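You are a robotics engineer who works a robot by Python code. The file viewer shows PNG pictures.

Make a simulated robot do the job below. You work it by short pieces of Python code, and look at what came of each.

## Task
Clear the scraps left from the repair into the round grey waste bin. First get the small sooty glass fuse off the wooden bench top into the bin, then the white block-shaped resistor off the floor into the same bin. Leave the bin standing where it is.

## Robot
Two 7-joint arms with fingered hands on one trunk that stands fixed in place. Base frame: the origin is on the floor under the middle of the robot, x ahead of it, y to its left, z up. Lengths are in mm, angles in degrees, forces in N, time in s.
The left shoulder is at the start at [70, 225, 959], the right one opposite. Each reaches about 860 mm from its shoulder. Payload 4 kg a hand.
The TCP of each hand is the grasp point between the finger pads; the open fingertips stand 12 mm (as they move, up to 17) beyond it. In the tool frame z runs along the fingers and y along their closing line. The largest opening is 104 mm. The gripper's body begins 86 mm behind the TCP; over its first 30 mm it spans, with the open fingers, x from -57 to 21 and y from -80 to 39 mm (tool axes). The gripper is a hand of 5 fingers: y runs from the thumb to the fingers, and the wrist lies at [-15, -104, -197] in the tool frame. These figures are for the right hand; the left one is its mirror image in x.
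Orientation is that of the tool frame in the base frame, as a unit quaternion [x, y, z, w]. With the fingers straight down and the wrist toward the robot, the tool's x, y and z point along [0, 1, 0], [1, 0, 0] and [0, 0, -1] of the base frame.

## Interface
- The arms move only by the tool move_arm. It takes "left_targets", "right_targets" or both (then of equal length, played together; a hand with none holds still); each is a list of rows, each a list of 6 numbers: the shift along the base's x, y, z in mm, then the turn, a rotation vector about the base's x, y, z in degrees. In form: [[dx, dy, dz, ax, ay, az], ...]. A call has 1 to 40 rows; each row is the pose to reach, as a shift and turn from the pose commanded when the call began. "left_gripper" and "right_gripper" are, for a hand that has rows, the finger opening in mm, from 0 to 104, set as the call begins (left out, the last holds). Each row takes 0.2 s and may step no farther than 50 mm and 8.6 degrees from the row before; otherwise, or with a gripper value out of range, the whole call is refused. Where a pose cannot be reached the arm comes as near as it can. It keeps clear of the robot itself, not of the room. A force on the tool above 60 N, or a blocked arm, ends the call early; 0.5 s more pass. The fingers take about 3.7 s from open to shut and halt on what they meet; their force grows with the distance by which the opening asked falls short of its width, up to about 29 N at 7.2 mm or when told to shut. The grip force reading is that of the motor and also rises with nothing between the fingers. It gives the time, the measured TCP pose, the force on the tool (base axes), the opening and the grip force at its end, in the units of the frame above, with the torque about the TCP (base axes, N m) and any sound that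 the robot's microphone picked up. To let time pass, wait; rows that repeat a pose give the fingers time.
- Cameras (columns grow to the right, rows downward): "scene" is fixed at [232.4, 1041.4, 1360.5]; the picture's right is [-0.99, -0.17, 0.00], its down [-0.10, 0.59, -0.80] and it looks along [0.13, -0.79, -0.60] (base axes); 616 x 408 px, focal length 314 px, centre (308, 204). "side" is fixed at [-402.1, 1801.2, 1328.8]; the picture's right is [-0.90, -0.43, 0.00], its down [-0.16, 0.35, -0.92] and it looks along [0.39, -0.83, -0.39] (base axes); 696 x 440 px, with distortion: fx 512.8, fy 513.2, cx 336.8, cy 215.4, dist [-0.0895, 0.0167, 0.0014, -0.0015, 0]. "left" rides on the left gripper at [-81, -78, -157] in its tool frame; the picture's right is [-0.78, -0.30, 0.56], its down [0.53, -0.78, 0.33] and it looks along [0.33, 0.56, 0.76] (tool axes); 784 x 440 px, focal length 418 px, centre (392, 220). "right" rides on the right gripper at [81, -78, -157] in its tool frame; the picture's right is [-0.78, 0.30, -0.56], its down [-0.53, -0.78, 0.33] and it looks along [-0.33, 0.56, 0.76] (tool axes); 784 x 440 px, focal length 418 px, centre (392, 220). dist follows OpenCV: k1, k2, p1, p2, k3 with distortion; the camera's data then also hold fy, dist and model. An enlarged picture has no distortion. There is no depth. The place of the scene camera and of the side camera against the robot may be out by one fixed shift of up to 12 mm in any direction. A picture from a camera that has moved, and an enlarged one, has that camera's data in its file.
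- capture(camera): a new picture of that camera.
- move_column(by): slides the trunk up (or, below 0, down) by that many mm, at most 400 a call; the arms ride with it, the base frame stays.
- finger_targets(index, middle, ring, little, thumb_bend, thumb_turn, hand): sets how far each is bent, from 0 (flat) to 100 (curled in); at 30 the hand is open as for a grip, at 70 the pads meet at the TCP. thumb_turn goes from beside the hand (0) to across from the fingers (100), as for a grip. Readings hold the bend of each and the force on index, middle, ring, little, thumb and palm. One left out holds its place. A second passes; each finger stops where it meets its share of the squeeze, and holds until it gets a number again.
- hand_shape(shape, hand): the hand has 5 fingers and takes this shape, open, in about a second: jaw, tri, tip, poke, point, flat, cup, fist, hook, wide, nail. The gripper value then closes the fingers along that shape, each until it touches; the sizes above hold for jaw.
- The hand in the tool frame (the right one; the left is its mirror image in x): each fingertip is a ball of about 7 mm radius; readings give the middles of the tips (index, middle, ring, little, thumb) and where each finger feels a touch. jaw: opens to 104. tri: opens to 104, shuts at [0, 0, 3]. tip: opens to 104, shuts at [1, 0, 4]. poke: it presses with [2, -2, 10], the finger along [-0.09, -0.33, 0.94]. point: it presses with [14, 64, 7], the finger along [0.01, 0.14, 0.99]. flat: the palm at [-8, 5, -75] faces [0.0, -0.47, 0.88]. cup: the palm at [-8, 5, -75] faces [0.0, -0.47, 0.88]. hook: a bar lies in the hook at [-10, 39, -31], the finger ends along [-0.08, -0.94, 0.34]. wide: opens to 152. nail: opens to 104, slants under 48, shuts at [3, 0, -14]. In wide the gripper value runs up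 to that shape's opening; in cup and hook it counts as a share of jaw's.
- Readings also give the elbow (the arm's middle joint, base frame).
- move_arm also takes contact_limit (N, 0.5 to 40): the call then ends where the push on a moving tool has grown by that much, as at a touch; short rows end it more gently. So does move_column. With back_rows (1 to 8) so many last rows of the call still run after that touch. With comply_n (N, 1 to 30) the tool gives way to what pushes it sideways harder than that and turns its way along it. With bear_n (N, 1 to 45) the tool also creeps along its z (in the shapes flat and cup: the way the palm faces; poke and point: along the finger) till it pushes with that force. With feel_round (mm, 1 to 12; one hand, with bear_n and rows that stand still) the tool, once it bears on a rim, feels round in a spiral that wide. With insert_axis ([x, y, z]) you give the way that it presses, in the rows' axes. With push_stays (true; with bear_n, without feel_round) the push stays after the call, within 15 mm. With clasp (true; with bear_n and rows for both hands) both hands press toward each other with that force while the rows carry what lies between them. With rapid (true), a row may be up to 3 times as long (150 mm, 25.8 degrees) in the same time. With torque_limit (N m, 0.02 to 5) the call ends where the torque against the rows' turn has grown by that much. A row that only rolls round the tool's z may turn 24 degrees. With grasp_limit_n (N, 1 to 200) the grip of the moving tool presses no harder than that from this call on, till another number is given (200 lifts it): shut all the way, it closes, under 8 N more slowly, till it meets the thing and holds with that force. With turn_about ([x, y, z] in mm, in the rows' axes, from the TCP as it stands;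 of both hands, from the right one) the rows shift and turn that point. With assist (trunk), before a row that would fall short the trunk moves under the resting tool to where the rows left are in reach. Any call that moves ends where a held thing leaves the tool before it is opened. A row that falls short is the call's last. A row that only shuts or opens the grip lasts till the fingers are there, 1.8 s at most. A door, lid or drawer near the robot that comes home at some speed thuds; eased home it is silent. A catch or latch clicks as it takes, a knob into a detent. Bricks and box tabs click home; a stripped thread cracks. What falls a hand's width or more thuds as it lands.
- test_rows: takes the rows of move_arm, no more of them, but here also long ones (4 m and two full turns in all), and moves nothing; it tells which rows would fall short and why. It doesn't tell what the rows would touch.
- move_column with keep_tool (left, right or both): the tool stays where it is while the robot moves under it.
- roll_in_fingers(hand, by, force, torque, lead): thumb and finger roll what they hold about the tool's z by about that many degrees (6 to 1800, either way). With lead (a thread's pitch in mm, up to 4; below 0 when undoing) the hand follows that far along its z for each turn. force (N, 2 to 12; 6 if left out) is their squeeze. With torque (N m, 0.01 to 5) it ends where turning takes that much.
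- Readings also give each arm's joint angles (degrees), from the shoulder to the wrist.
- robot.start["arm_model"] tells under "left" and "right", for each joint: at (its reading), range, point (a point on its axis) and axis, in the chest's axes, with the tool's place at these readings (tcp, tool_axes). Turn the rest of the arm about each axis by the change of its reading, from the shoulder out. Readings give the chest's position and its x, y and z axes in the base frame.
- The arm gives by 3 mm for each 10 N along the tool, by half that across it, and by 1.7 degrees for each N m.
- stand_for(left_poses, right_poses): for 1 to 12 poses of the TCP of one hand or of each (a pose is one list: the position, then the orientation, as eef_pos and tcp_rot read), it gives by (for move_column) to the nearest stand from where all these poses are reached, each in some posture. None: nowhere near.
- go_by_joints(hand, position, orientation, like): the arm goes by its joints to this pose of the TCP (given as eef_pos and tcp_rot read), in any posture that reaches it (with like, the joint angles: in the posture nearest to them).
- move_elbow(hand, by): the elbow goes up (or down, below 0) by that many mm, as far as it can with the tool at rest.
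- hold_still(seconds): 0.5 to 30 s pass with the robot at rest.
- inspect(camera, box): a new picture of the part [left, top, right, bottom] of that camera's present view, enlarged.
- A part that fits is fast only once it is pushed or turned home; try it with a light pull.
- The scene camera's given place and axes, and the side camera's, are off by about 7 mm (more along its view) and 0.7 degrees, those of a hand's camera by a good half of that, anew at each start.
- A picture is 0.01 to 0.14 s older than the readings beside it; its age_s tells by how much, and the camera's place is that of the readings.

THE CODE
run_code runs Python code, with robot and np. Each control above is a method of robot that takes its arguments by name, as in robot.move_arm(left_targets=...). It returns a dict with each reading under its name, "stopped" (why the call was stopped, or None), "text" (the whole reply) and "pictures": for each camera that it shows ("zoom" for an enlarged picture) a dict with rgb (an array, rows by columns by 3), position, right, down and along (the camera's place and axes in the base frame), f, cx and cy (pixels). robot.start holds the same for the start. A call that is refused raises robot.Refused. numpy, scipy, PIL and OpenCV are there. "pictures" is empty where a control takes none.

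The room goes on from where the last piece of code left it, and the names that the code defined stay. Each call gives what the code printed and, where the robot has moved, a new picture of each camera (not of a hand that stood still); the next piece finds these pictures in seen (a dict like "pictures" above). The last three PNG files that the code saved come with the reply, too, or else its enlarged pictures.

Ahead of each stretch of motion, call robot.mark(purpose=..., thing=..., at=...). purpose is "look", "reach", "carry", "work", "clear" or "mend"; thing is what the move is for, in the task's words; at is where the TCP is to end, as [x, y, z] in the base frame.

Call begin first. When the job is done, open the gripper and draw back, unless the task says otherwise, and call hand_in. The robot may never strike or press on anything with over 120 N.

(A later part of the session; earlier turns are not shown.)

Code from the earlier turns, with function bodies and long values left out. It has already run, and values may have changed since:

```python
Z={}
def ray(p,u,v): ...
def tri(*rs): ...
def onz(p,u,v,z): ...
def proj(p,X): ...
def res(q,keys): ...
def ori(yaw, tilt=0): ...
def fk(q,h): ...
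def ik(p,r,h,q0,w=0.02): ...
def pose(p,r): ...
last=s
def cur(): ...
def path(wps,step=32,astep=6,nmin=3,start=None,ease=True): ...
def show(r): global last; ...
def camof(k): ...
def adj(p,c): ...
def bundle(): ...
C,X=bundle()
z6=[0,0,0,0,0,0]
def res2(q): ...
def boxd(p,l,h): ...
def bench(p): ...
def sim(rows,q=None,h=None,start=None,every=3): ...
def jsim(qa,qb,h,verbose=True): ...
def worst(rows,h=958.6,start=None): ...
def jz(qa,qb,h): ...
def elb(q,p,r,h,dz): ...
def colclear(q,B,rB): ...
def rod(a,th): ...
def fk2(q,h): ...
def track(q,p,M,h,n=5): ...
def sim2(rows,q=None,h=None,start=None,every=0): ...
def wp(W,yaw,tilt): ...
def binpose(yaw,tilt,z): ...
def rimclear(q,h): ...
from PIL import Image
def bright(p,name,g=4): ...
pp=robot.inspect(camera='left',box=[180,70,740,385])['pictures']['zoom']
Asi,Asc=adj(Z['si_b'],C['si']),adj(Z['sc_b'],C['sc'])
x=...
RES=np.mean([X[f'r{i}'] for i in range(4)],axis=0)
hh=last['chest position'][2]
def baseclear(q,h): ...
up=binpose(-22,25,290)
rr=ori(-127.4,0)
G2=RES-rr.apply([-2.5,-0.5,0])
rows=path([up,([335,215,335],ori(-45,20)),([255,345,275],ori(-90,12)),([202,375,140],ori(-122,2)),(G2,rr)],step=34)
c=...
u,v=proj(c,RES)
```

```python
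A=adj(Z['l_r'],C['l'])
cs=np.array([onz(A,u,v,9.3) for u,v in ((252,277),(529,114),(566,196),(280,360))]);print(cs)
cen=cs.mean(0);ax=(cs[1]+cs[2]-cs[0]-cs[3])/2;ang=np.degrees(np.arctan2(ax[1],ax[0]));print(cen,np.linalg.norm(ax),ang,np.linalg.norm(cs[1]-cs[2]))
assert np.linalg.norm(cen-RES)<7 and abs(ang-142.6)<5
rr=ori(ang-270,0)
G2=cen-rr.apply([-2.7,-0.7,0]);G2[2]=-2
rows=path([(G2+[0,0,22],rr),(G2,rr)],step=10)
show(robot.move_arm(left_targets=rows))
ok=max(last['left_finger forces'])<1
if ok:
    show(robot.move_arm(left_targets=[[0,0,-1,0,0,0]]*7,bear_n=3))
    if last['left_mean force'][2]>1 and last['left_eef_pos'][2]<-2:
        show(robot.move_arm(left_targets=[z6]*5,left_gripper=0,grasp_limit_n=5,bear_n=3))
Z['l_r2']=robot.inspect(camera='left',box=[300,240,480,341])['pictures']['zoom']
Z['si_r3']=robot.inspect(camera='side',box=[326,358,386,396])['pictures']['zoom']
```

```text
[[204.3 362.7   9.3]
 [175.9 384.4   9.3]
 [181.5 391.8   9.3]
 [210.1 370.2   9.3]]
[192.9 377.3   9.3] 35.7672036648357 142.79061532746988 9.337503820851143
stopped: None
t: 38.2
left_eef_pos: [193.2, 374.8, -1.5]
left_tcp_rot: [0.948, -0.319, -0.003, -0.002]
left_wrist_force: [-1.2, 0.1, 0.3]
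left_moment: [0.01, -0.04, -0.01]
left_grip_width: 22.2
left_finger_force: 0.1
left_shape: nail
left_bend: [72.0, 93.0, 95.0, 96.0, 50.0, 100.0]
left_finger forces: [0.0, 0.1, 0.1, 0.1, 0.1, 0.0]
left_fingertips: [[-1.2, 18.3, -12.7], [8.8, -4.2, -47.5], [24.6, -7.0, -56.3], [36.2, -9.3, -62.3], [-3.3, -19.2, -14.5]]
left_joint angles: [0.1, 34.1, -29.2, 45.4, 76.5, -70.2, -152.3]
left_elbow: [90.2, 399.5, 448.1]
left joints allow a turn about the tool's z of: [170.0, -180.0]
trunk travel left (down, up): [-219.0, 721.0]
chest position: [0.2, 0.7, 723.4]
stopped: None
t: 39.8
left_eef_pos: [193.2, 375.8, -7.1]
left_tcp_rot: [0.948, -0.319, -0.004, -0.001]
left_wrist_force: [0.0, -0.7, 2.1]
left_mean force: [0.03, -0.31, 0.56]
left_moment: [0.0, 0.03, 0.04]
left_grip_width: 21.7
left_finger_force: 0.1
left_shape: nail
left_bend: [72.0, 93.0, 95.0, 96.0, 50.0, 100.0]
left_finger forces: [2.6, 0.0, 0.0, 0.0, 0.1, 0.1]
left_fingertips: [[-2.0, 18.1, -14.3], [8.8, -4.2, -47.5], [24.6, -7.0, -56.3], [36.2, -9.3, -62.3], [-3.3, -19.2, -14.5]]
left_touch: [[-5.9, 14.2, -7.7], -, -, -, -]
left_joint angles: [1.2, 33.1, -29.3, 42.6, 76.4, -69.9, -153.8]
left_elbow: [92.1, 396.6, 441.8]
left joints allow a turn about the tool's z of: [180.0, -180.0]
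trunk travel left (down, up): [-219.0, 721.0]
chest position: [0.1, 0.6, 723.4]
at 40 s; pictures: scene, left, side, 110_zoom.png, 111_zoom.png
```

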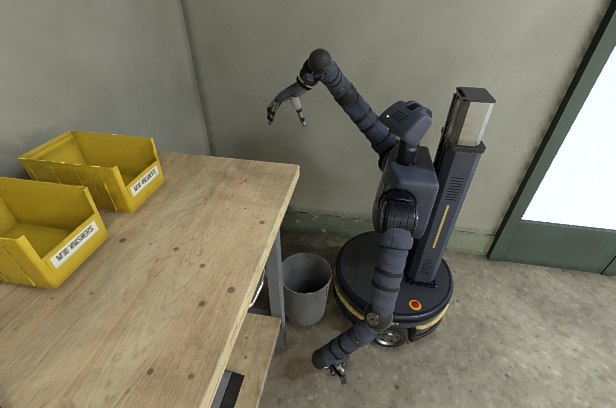

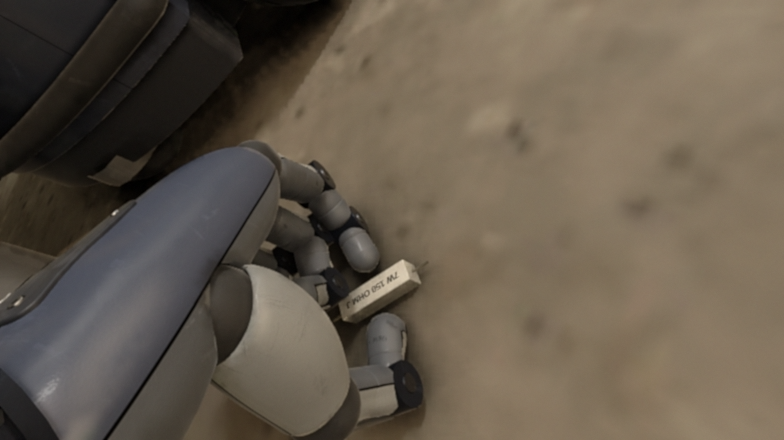

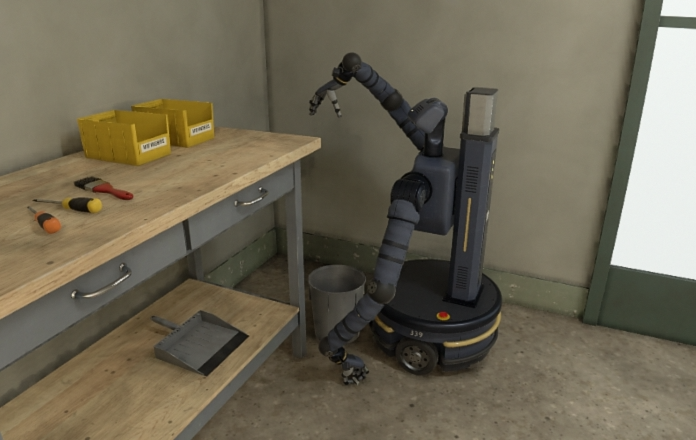

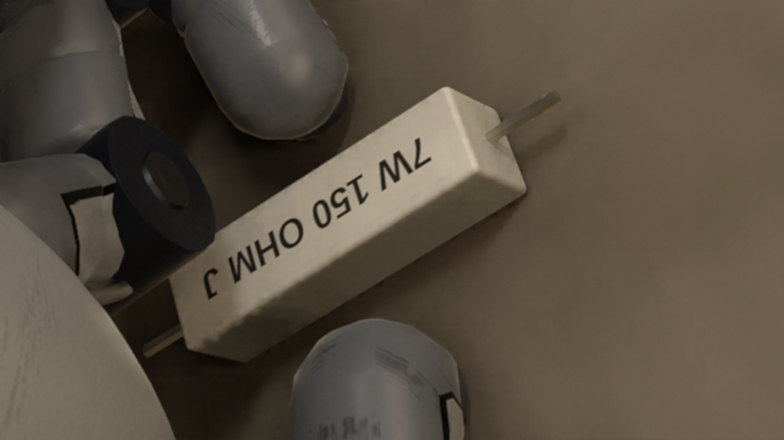

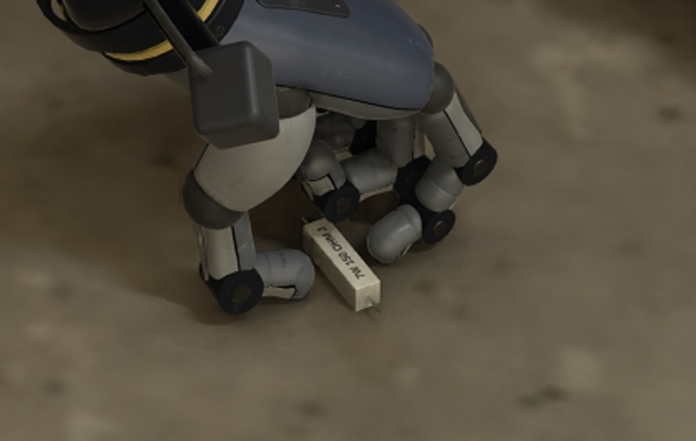

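```python
show(robot.move_arm(left_targets=[z6]*5,left_gripper=0,grasp_limit_n=5,bear_n=3))
ff=last['left_finger forces']
if ff[0]>1.5 and ff[4]>1.5 and last['left_grip_width']>4:
    robot.mark(purpose='carry',thing='white block-shaped resistor',at=binpose(-22,25,92)[0].tolist())
    show(robot.move_arm(left_targets=[[0,0,8*i,0,0,0] for i in range(1,6)]))
Z['l_r3']=robot.inspect(camera='left',box=[300,240,480,341])['pictures']['zoom']
Z['si_r4']=robot.inspect(camera='side',box=[326,352,386,390])['pictures']['zoom']
```

```text
stopped: None
t: 41.9
left_eef_pos: [193.9, 375.6, -7.9]
left_tcp_rot: [0.948, -0.319, -0.004, -0.001]
left_wrist_force: [0.5, -0.7, 3.6]
left_mean force: [-0.14, -1.13, 2.66]
left_moment: [0.0, 0.05, 0.0]
left_grip_width: 7.1
left_finger_force: 4.8
left_shape: nail
left_bend: [75.0, 99.0, 100.0, 100.0, 50.0, 100.0]
left_finger forces: [6.2, 0.1, 0.0, 0.0, 3.0, 0.0]
left_fingertips: [[-4.3, 9.0, -14.1], [7.6, -2.9, -55.7], [24.7, -7.1, -63.0], [37.8, -6.9, -66.8], [-3.1, -12.6, -15.8]]
left_touch: [[-4.3, 7.7, -10.3], -, -, -, [-2.8, -5.8, -14.5]]
left_joint angles: [1.4, 32.9, -29.3, 42.2, 76.4, -69.8, -154.0]
left_elbow: [95.4, 394.9, 442.7]
left joints allow a turn about the tool's z of: [180.0, -170.0]
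trunk travel left (down, up): [-219.0, 721.0]
chest position: [0.1, 0.6, 723.4]
stopped: None
t: 43.3
left_eef_pos: [193.1, 377.1, 33.9]
left_tcp_rot: [0.947, -0.32, -0.003, -0.002]
left_wrist_force: [-0.1, -0.5, -0.3]
left_moment: [0.03, -0.03, -0.02]
left_grip_width: 6.5
left_finger_force: 4.7
left_shape: nail
left_bend: [75.0, 99.0, 100.0, 100.0, 50.0, 100.0]
left_finger forces: [3.1, 0.0, 0.1, 0.0, 3.2, 0.0]
left_fingertips: [[-4.3, 9.0, -14.1], [7.8, -3.7, -57.2], [25.0, -6.3, -63.0], [37.4, -6.0, -69.5], [-3.1, -12.6, -15.8]]
left_touch: [[-2.6, 2.7, -14.5], -, -, -, [-2.5, -6.0, -14.8]]
left_joint angles: [-5.4, 39.6, -27.5, 59.2, 77.2, -72.1, -144.9]
left_elbow: [63.2, 428.5, 458.8]
left joints allow a turn about the tool's z of: [170.0, -150.0]
trunk travel left (down, up): [-219.0, 721.0]
chest position: [0.1, 0.7, 723.4]
at 43 s; pictures: scene, left, side, 115_zoom.png, 116_zoom.png
```

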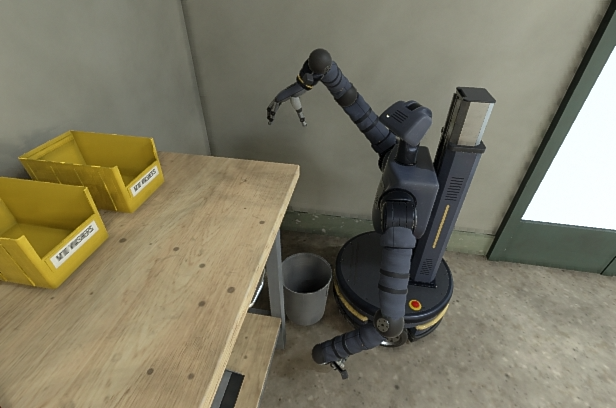

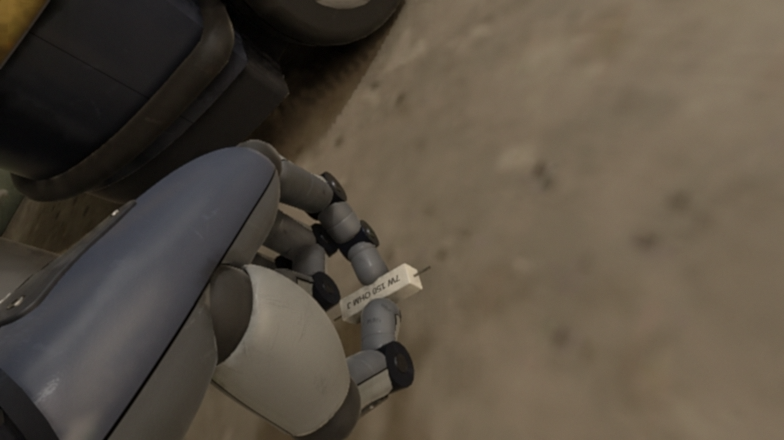

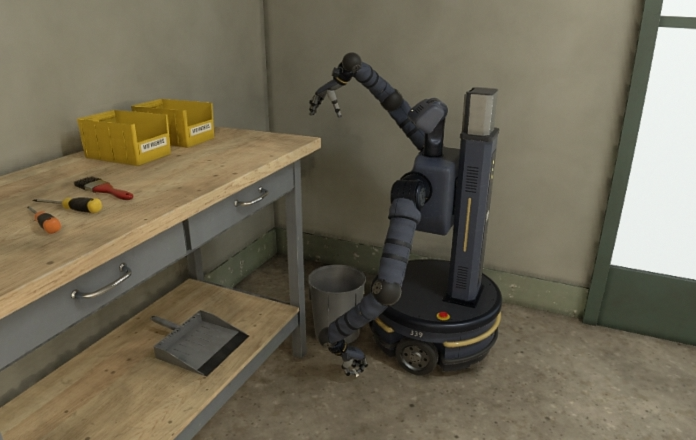

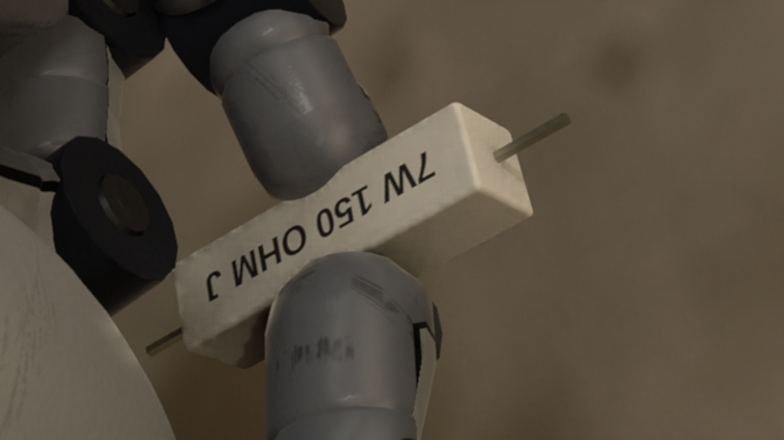

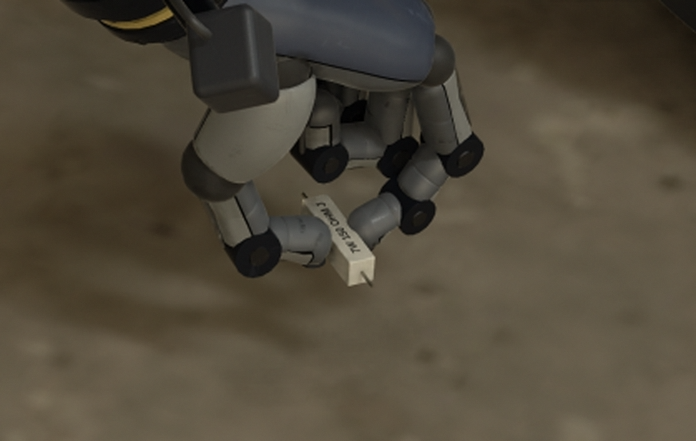

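```python
rows=path([([202,375,140],ori(-122,2)),([255,345,275],ori(-90,12)),([335,215,335],ori(-45,20)),up,binpose(-22,25,95)],step=30)
q,st,m=sim2(rows);tx=robot.test_rows(left_targets=rows)['text'].split('\n')[0]
print(len(rows),m,rimclear(q,last['chest position'][2]),tx)
p0,r0=cur();print((p0+np.array(rows)[:,:3]).round())
assert tx.startswith('every')
robot.mark(purpose='carry',thing='white block-shaped resistor',at=binpose(-22,25,95)[0].tolist())
show(robot.move_arm(left_targets=rows))
pp=robot.inspect(camera='left',box=[180,70,740,385])['pictures']['zoom'];bright(pp,'inbin2.png')
pp=robot.inspect(camera='side',box=[250,245,440,365])['pictures']['zoom'];bright(pp,'sidebin2.png',1.2)
```

```text
30 [ 12.8 119.1  61.9  10.8] 70.5222290551517 every row is in reach
[[193. 377.  44.]
 [194. 377.  65.]
 [196. 376.  94.]
 [200. 376. 122.]
 [203. 375. 149.]
 [210. 372. 177.]
 [219. 368. 204.]
 [229. 362. 230.]
 [240. 355. 252.]
 [251. 348. 270.]
 [261. 340. 282.]
 [271. 328. 293.]
 [281. 313. 304.]
 [292. 297. 314.]
 [302. 278. 322.]
 [313. 259. 328.]
 [323. 239. 333.]
 [333. 220. 335.]
 [343. 198. 333.]
 [355. 170. 324.]
 [365. 145. 310.]
 [371. 131. 295.]
 [371. 130. 278.]
 [371. 130. 257.]
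 [371. 130. 232.]
 [371. 130. 203.]
 [371. 130. 170.]
 [371. 130. 134.]
 [371. 130. 108.]
 [371. 130.  95.]]
stopped: None
t: 49.6
left_eef_pos: [372.2, 128.9, 92.3]
left_tcp_rot: [0.811, 0.543, -0.119, -0.182]
left_wrist_force: [0.5, 0.1, -0.5]
left_moment: [0.04, -0.01, -0.02]
left_grip_width: 5.8
left_finger_force: 4.6
left_shape: nail
left_bend: [75.0, 99.0, 100.0, 100.0, 50.0, 100.0]
left_finger forces: [4.0, 0.0, 0.0, 0.0, 4.1, 0.0]
left_fingertips: [[-3.8, 7.7, -13.8], [7.8, -3.7, -57.2], [25.3, -4.4, -64.4], [36.8, -5.9, -69.7], [-2.9, -12.5, -14.8]]
left_touch: [[-2.8, 3.8, -13.2], -, -, -, [-1.8, -6.2, -14.5]]
left_joint angles: [6.2, 17.1, -39.0, 81.5, 14.7, -64.6, 13.1]
left_elbow: [119.7, 308.9, 406.6]
left joints allow a turn about the tool's z of: [90.0, -70.0]
trunk travel left (down, up): [-219.0, 721.0]
chest position: [0.1, -0.9, 722.8]
at 50 s; pictures: scene, left, side, inbin2.png, sidebin2.png
```

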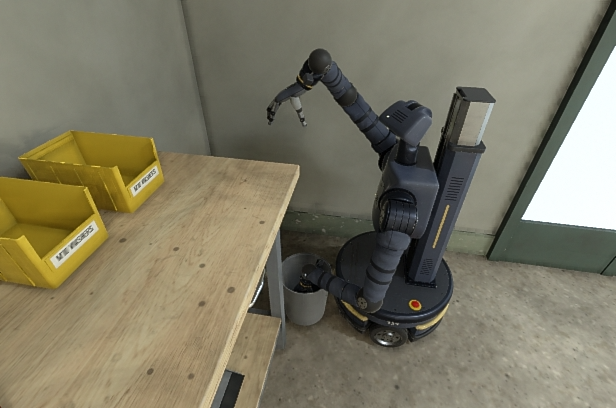

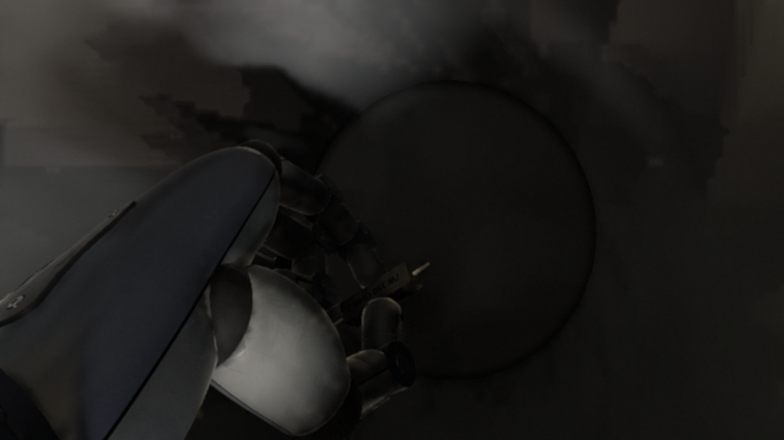

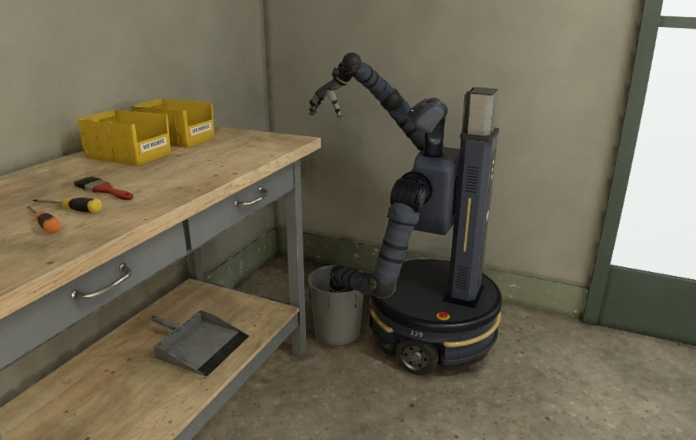

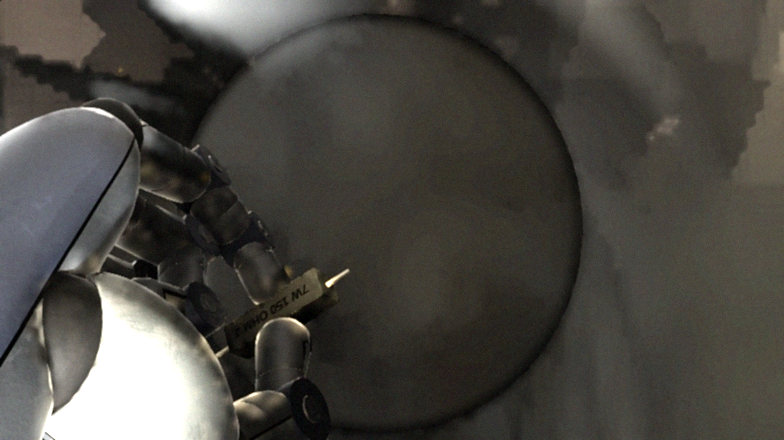

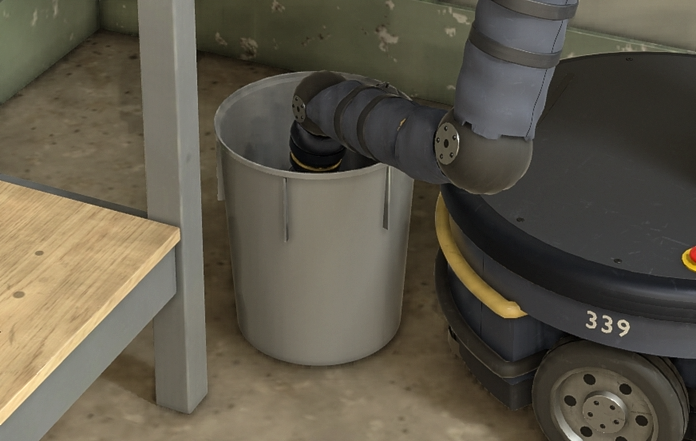

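```python
endp=(np.array([372,128,420.]),ori(-22,14))
robot.mark(purpose='clear',thing='white block-shaped resistor',at=endp[0].tolist())
show(robot.move_arm(left_targets=[z6],left_gripper=25))
pp=robot.inspect(camera='left',box=[180,70,740,385])['pictures']['zoom'];bright(pp,'inbin3.png')
if max(last['left_finger forces'])<0.6:
    rows=path([binpose(-22,25,270),endp],step=30)
    tx=robot.test_rows(left_targets=rows)['text'].split('\n')[0];print(sim2(rows)[2],tx)
    if tx.startswith('every'):
        show(robot.move_arm(left_targets=rows,left_gripper=90))
        c=adj(robot.capture(camera='left')['pictures']['left'],C['l']);u,v=proj(c,[392,112,5])
        pp=robot.inspect(camera='left',box=[int(u-150),int(v-85),int(u+150),int(v+85)])['pictures']['zoom'];bright(pp,'inbin4.png',2.5);Z['l_end']=pp
        pp=robot.inspect(camera='side',box=[250,245,440,365])['pictures']['zoom'];bright(pp,'sidebin4.png',1.0)
```

```text
stopped: None
t: 51.1
left_eef_pos: [370.9, 129.7, 92.9]
left_tcp_rot: [0.809, 0.546, -0.12, -0.181]
left_wrist_force: [-0.2, 0.2, 0.2]
left_mean force: [-0.01, 0.02, -0.2]
left_moment: [-0.01, 0.04, 0.0]
left_grip_width: 25.3
left_finger_force: 0.0
left_shape: nail
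left_bend: [71.0, 93.0, 96.0, 97.0, 50.0, 100.0]
left_finger forces: [0.1, 0.1, 0.0, 0.0, 0.1, 0.0]
left_fingertips: [[-3.0, 19.9, -14.3], [8.2, -3.9, -47.0], [24.3, -7.0, -56.0], [35.8, -8.3, -63.6], [-2.1, -20.9, -15.0]]
left_joint angles: [6.0, 17.0, -38.8, 81.7, 14.5, -64.7, 13.5]
left_elbow: [116.1, 308.2, 407.6]
left joints allow a turn about the tool's z of: [90.0, -70.0]
trunk travel left (down, up): [-219.0, 721.0]
chest position: [0.1, -0.9, 722.8]
[  1.2 153.3 114.7   6. ] every row is in reach
stopped: None
t: 54.1
left_eef_pos: [373.1, 128.9, 420.6]
left_tcp_rot: [0.823, 0.555, -0.068, -0.101]
left_wrist_force: [-0.1, 0.7, 0.5]
left_moment: [-0.02, -0.01, -0.02]
left_grip_width: 90.5
left_finger_force: 0.1
left_shape: nail
left_bend: [35.0, 93.0, 95.0, 96.0, 35.0, 98.0]
left_finger forces: [0.0, 0.0, 0.0, 0.1, 0.0, 0.0]
left_fingertips: [[0.2, 52.1, 3.7], [8.2, -3.9, -47.0], [25.0, -7.4, -55.2], [35.8, -7.7, -61.7], [0.5, -53.0, 2.6]]
left_joint angles: [20.3, 27.2, -32.2, 135.5, 30.9, -110.5, 29.5]
left_elbow: [190.3, 367.8, 450.7]
left joints allow a turn about the tool's z of: [230.0, -100.0]
trunk travel left (down, up): [-219.0, 721.0]
chest position: [0.1, -0.8, 722.9]
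at 54 s; pictures: scene, left, side, inbin3.png, inbin4.png, sidebin4.png
```

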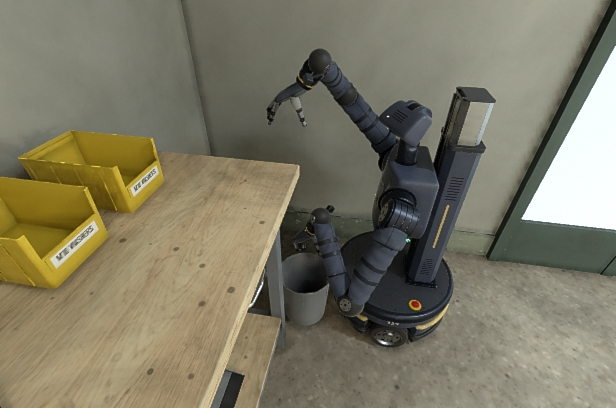

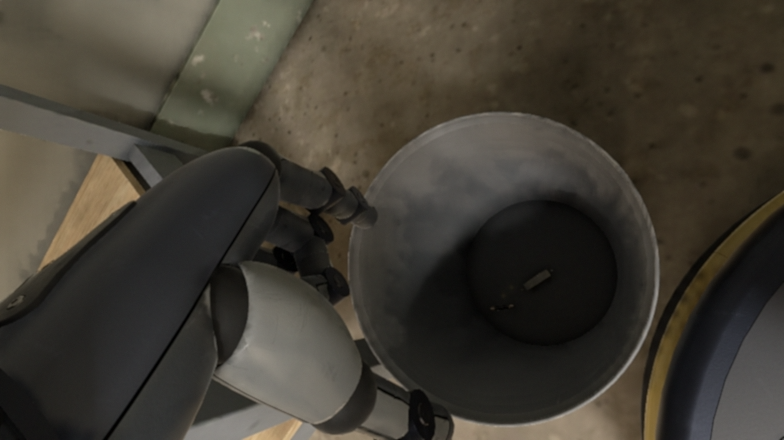

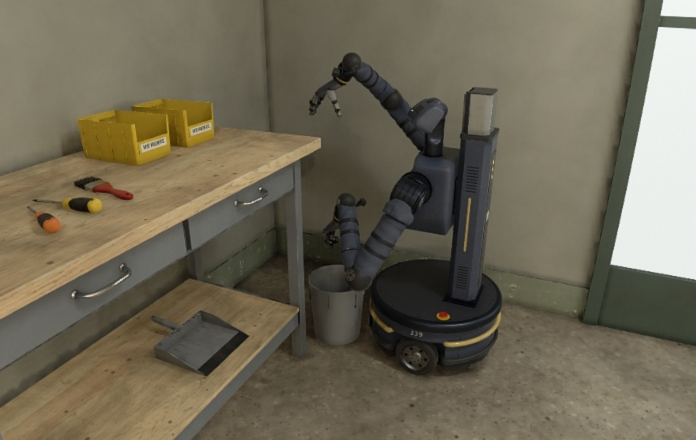

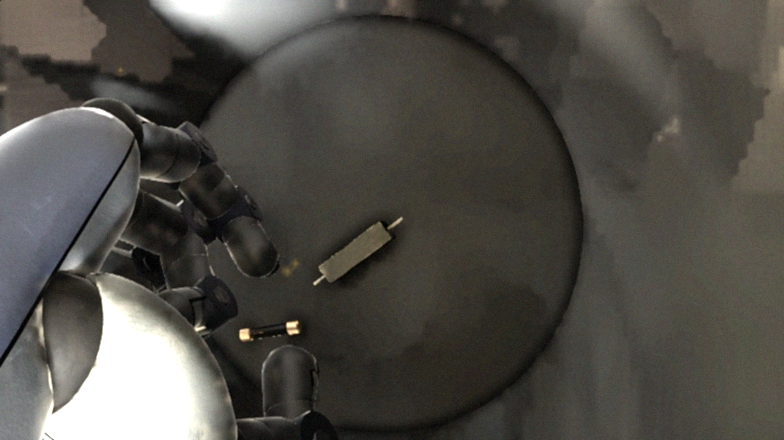

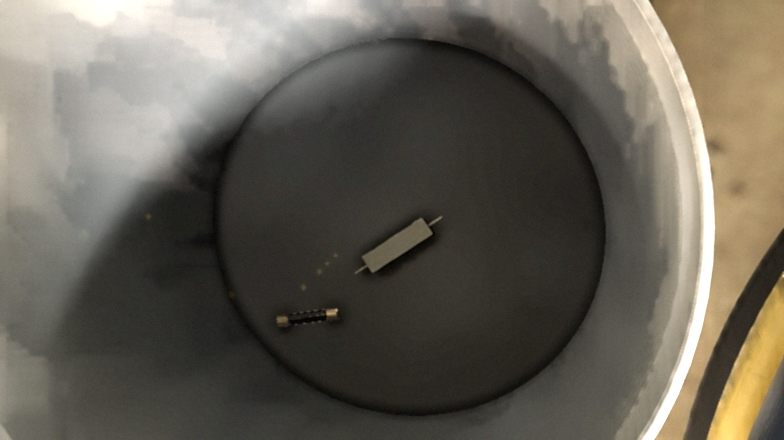

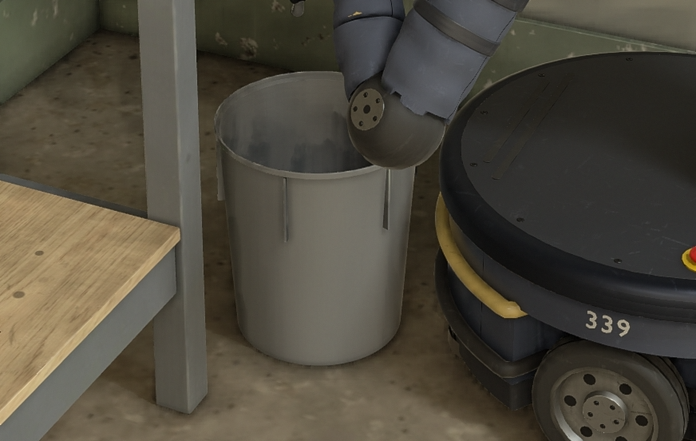

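Request:
hand_in()

```text
Handed in.
```

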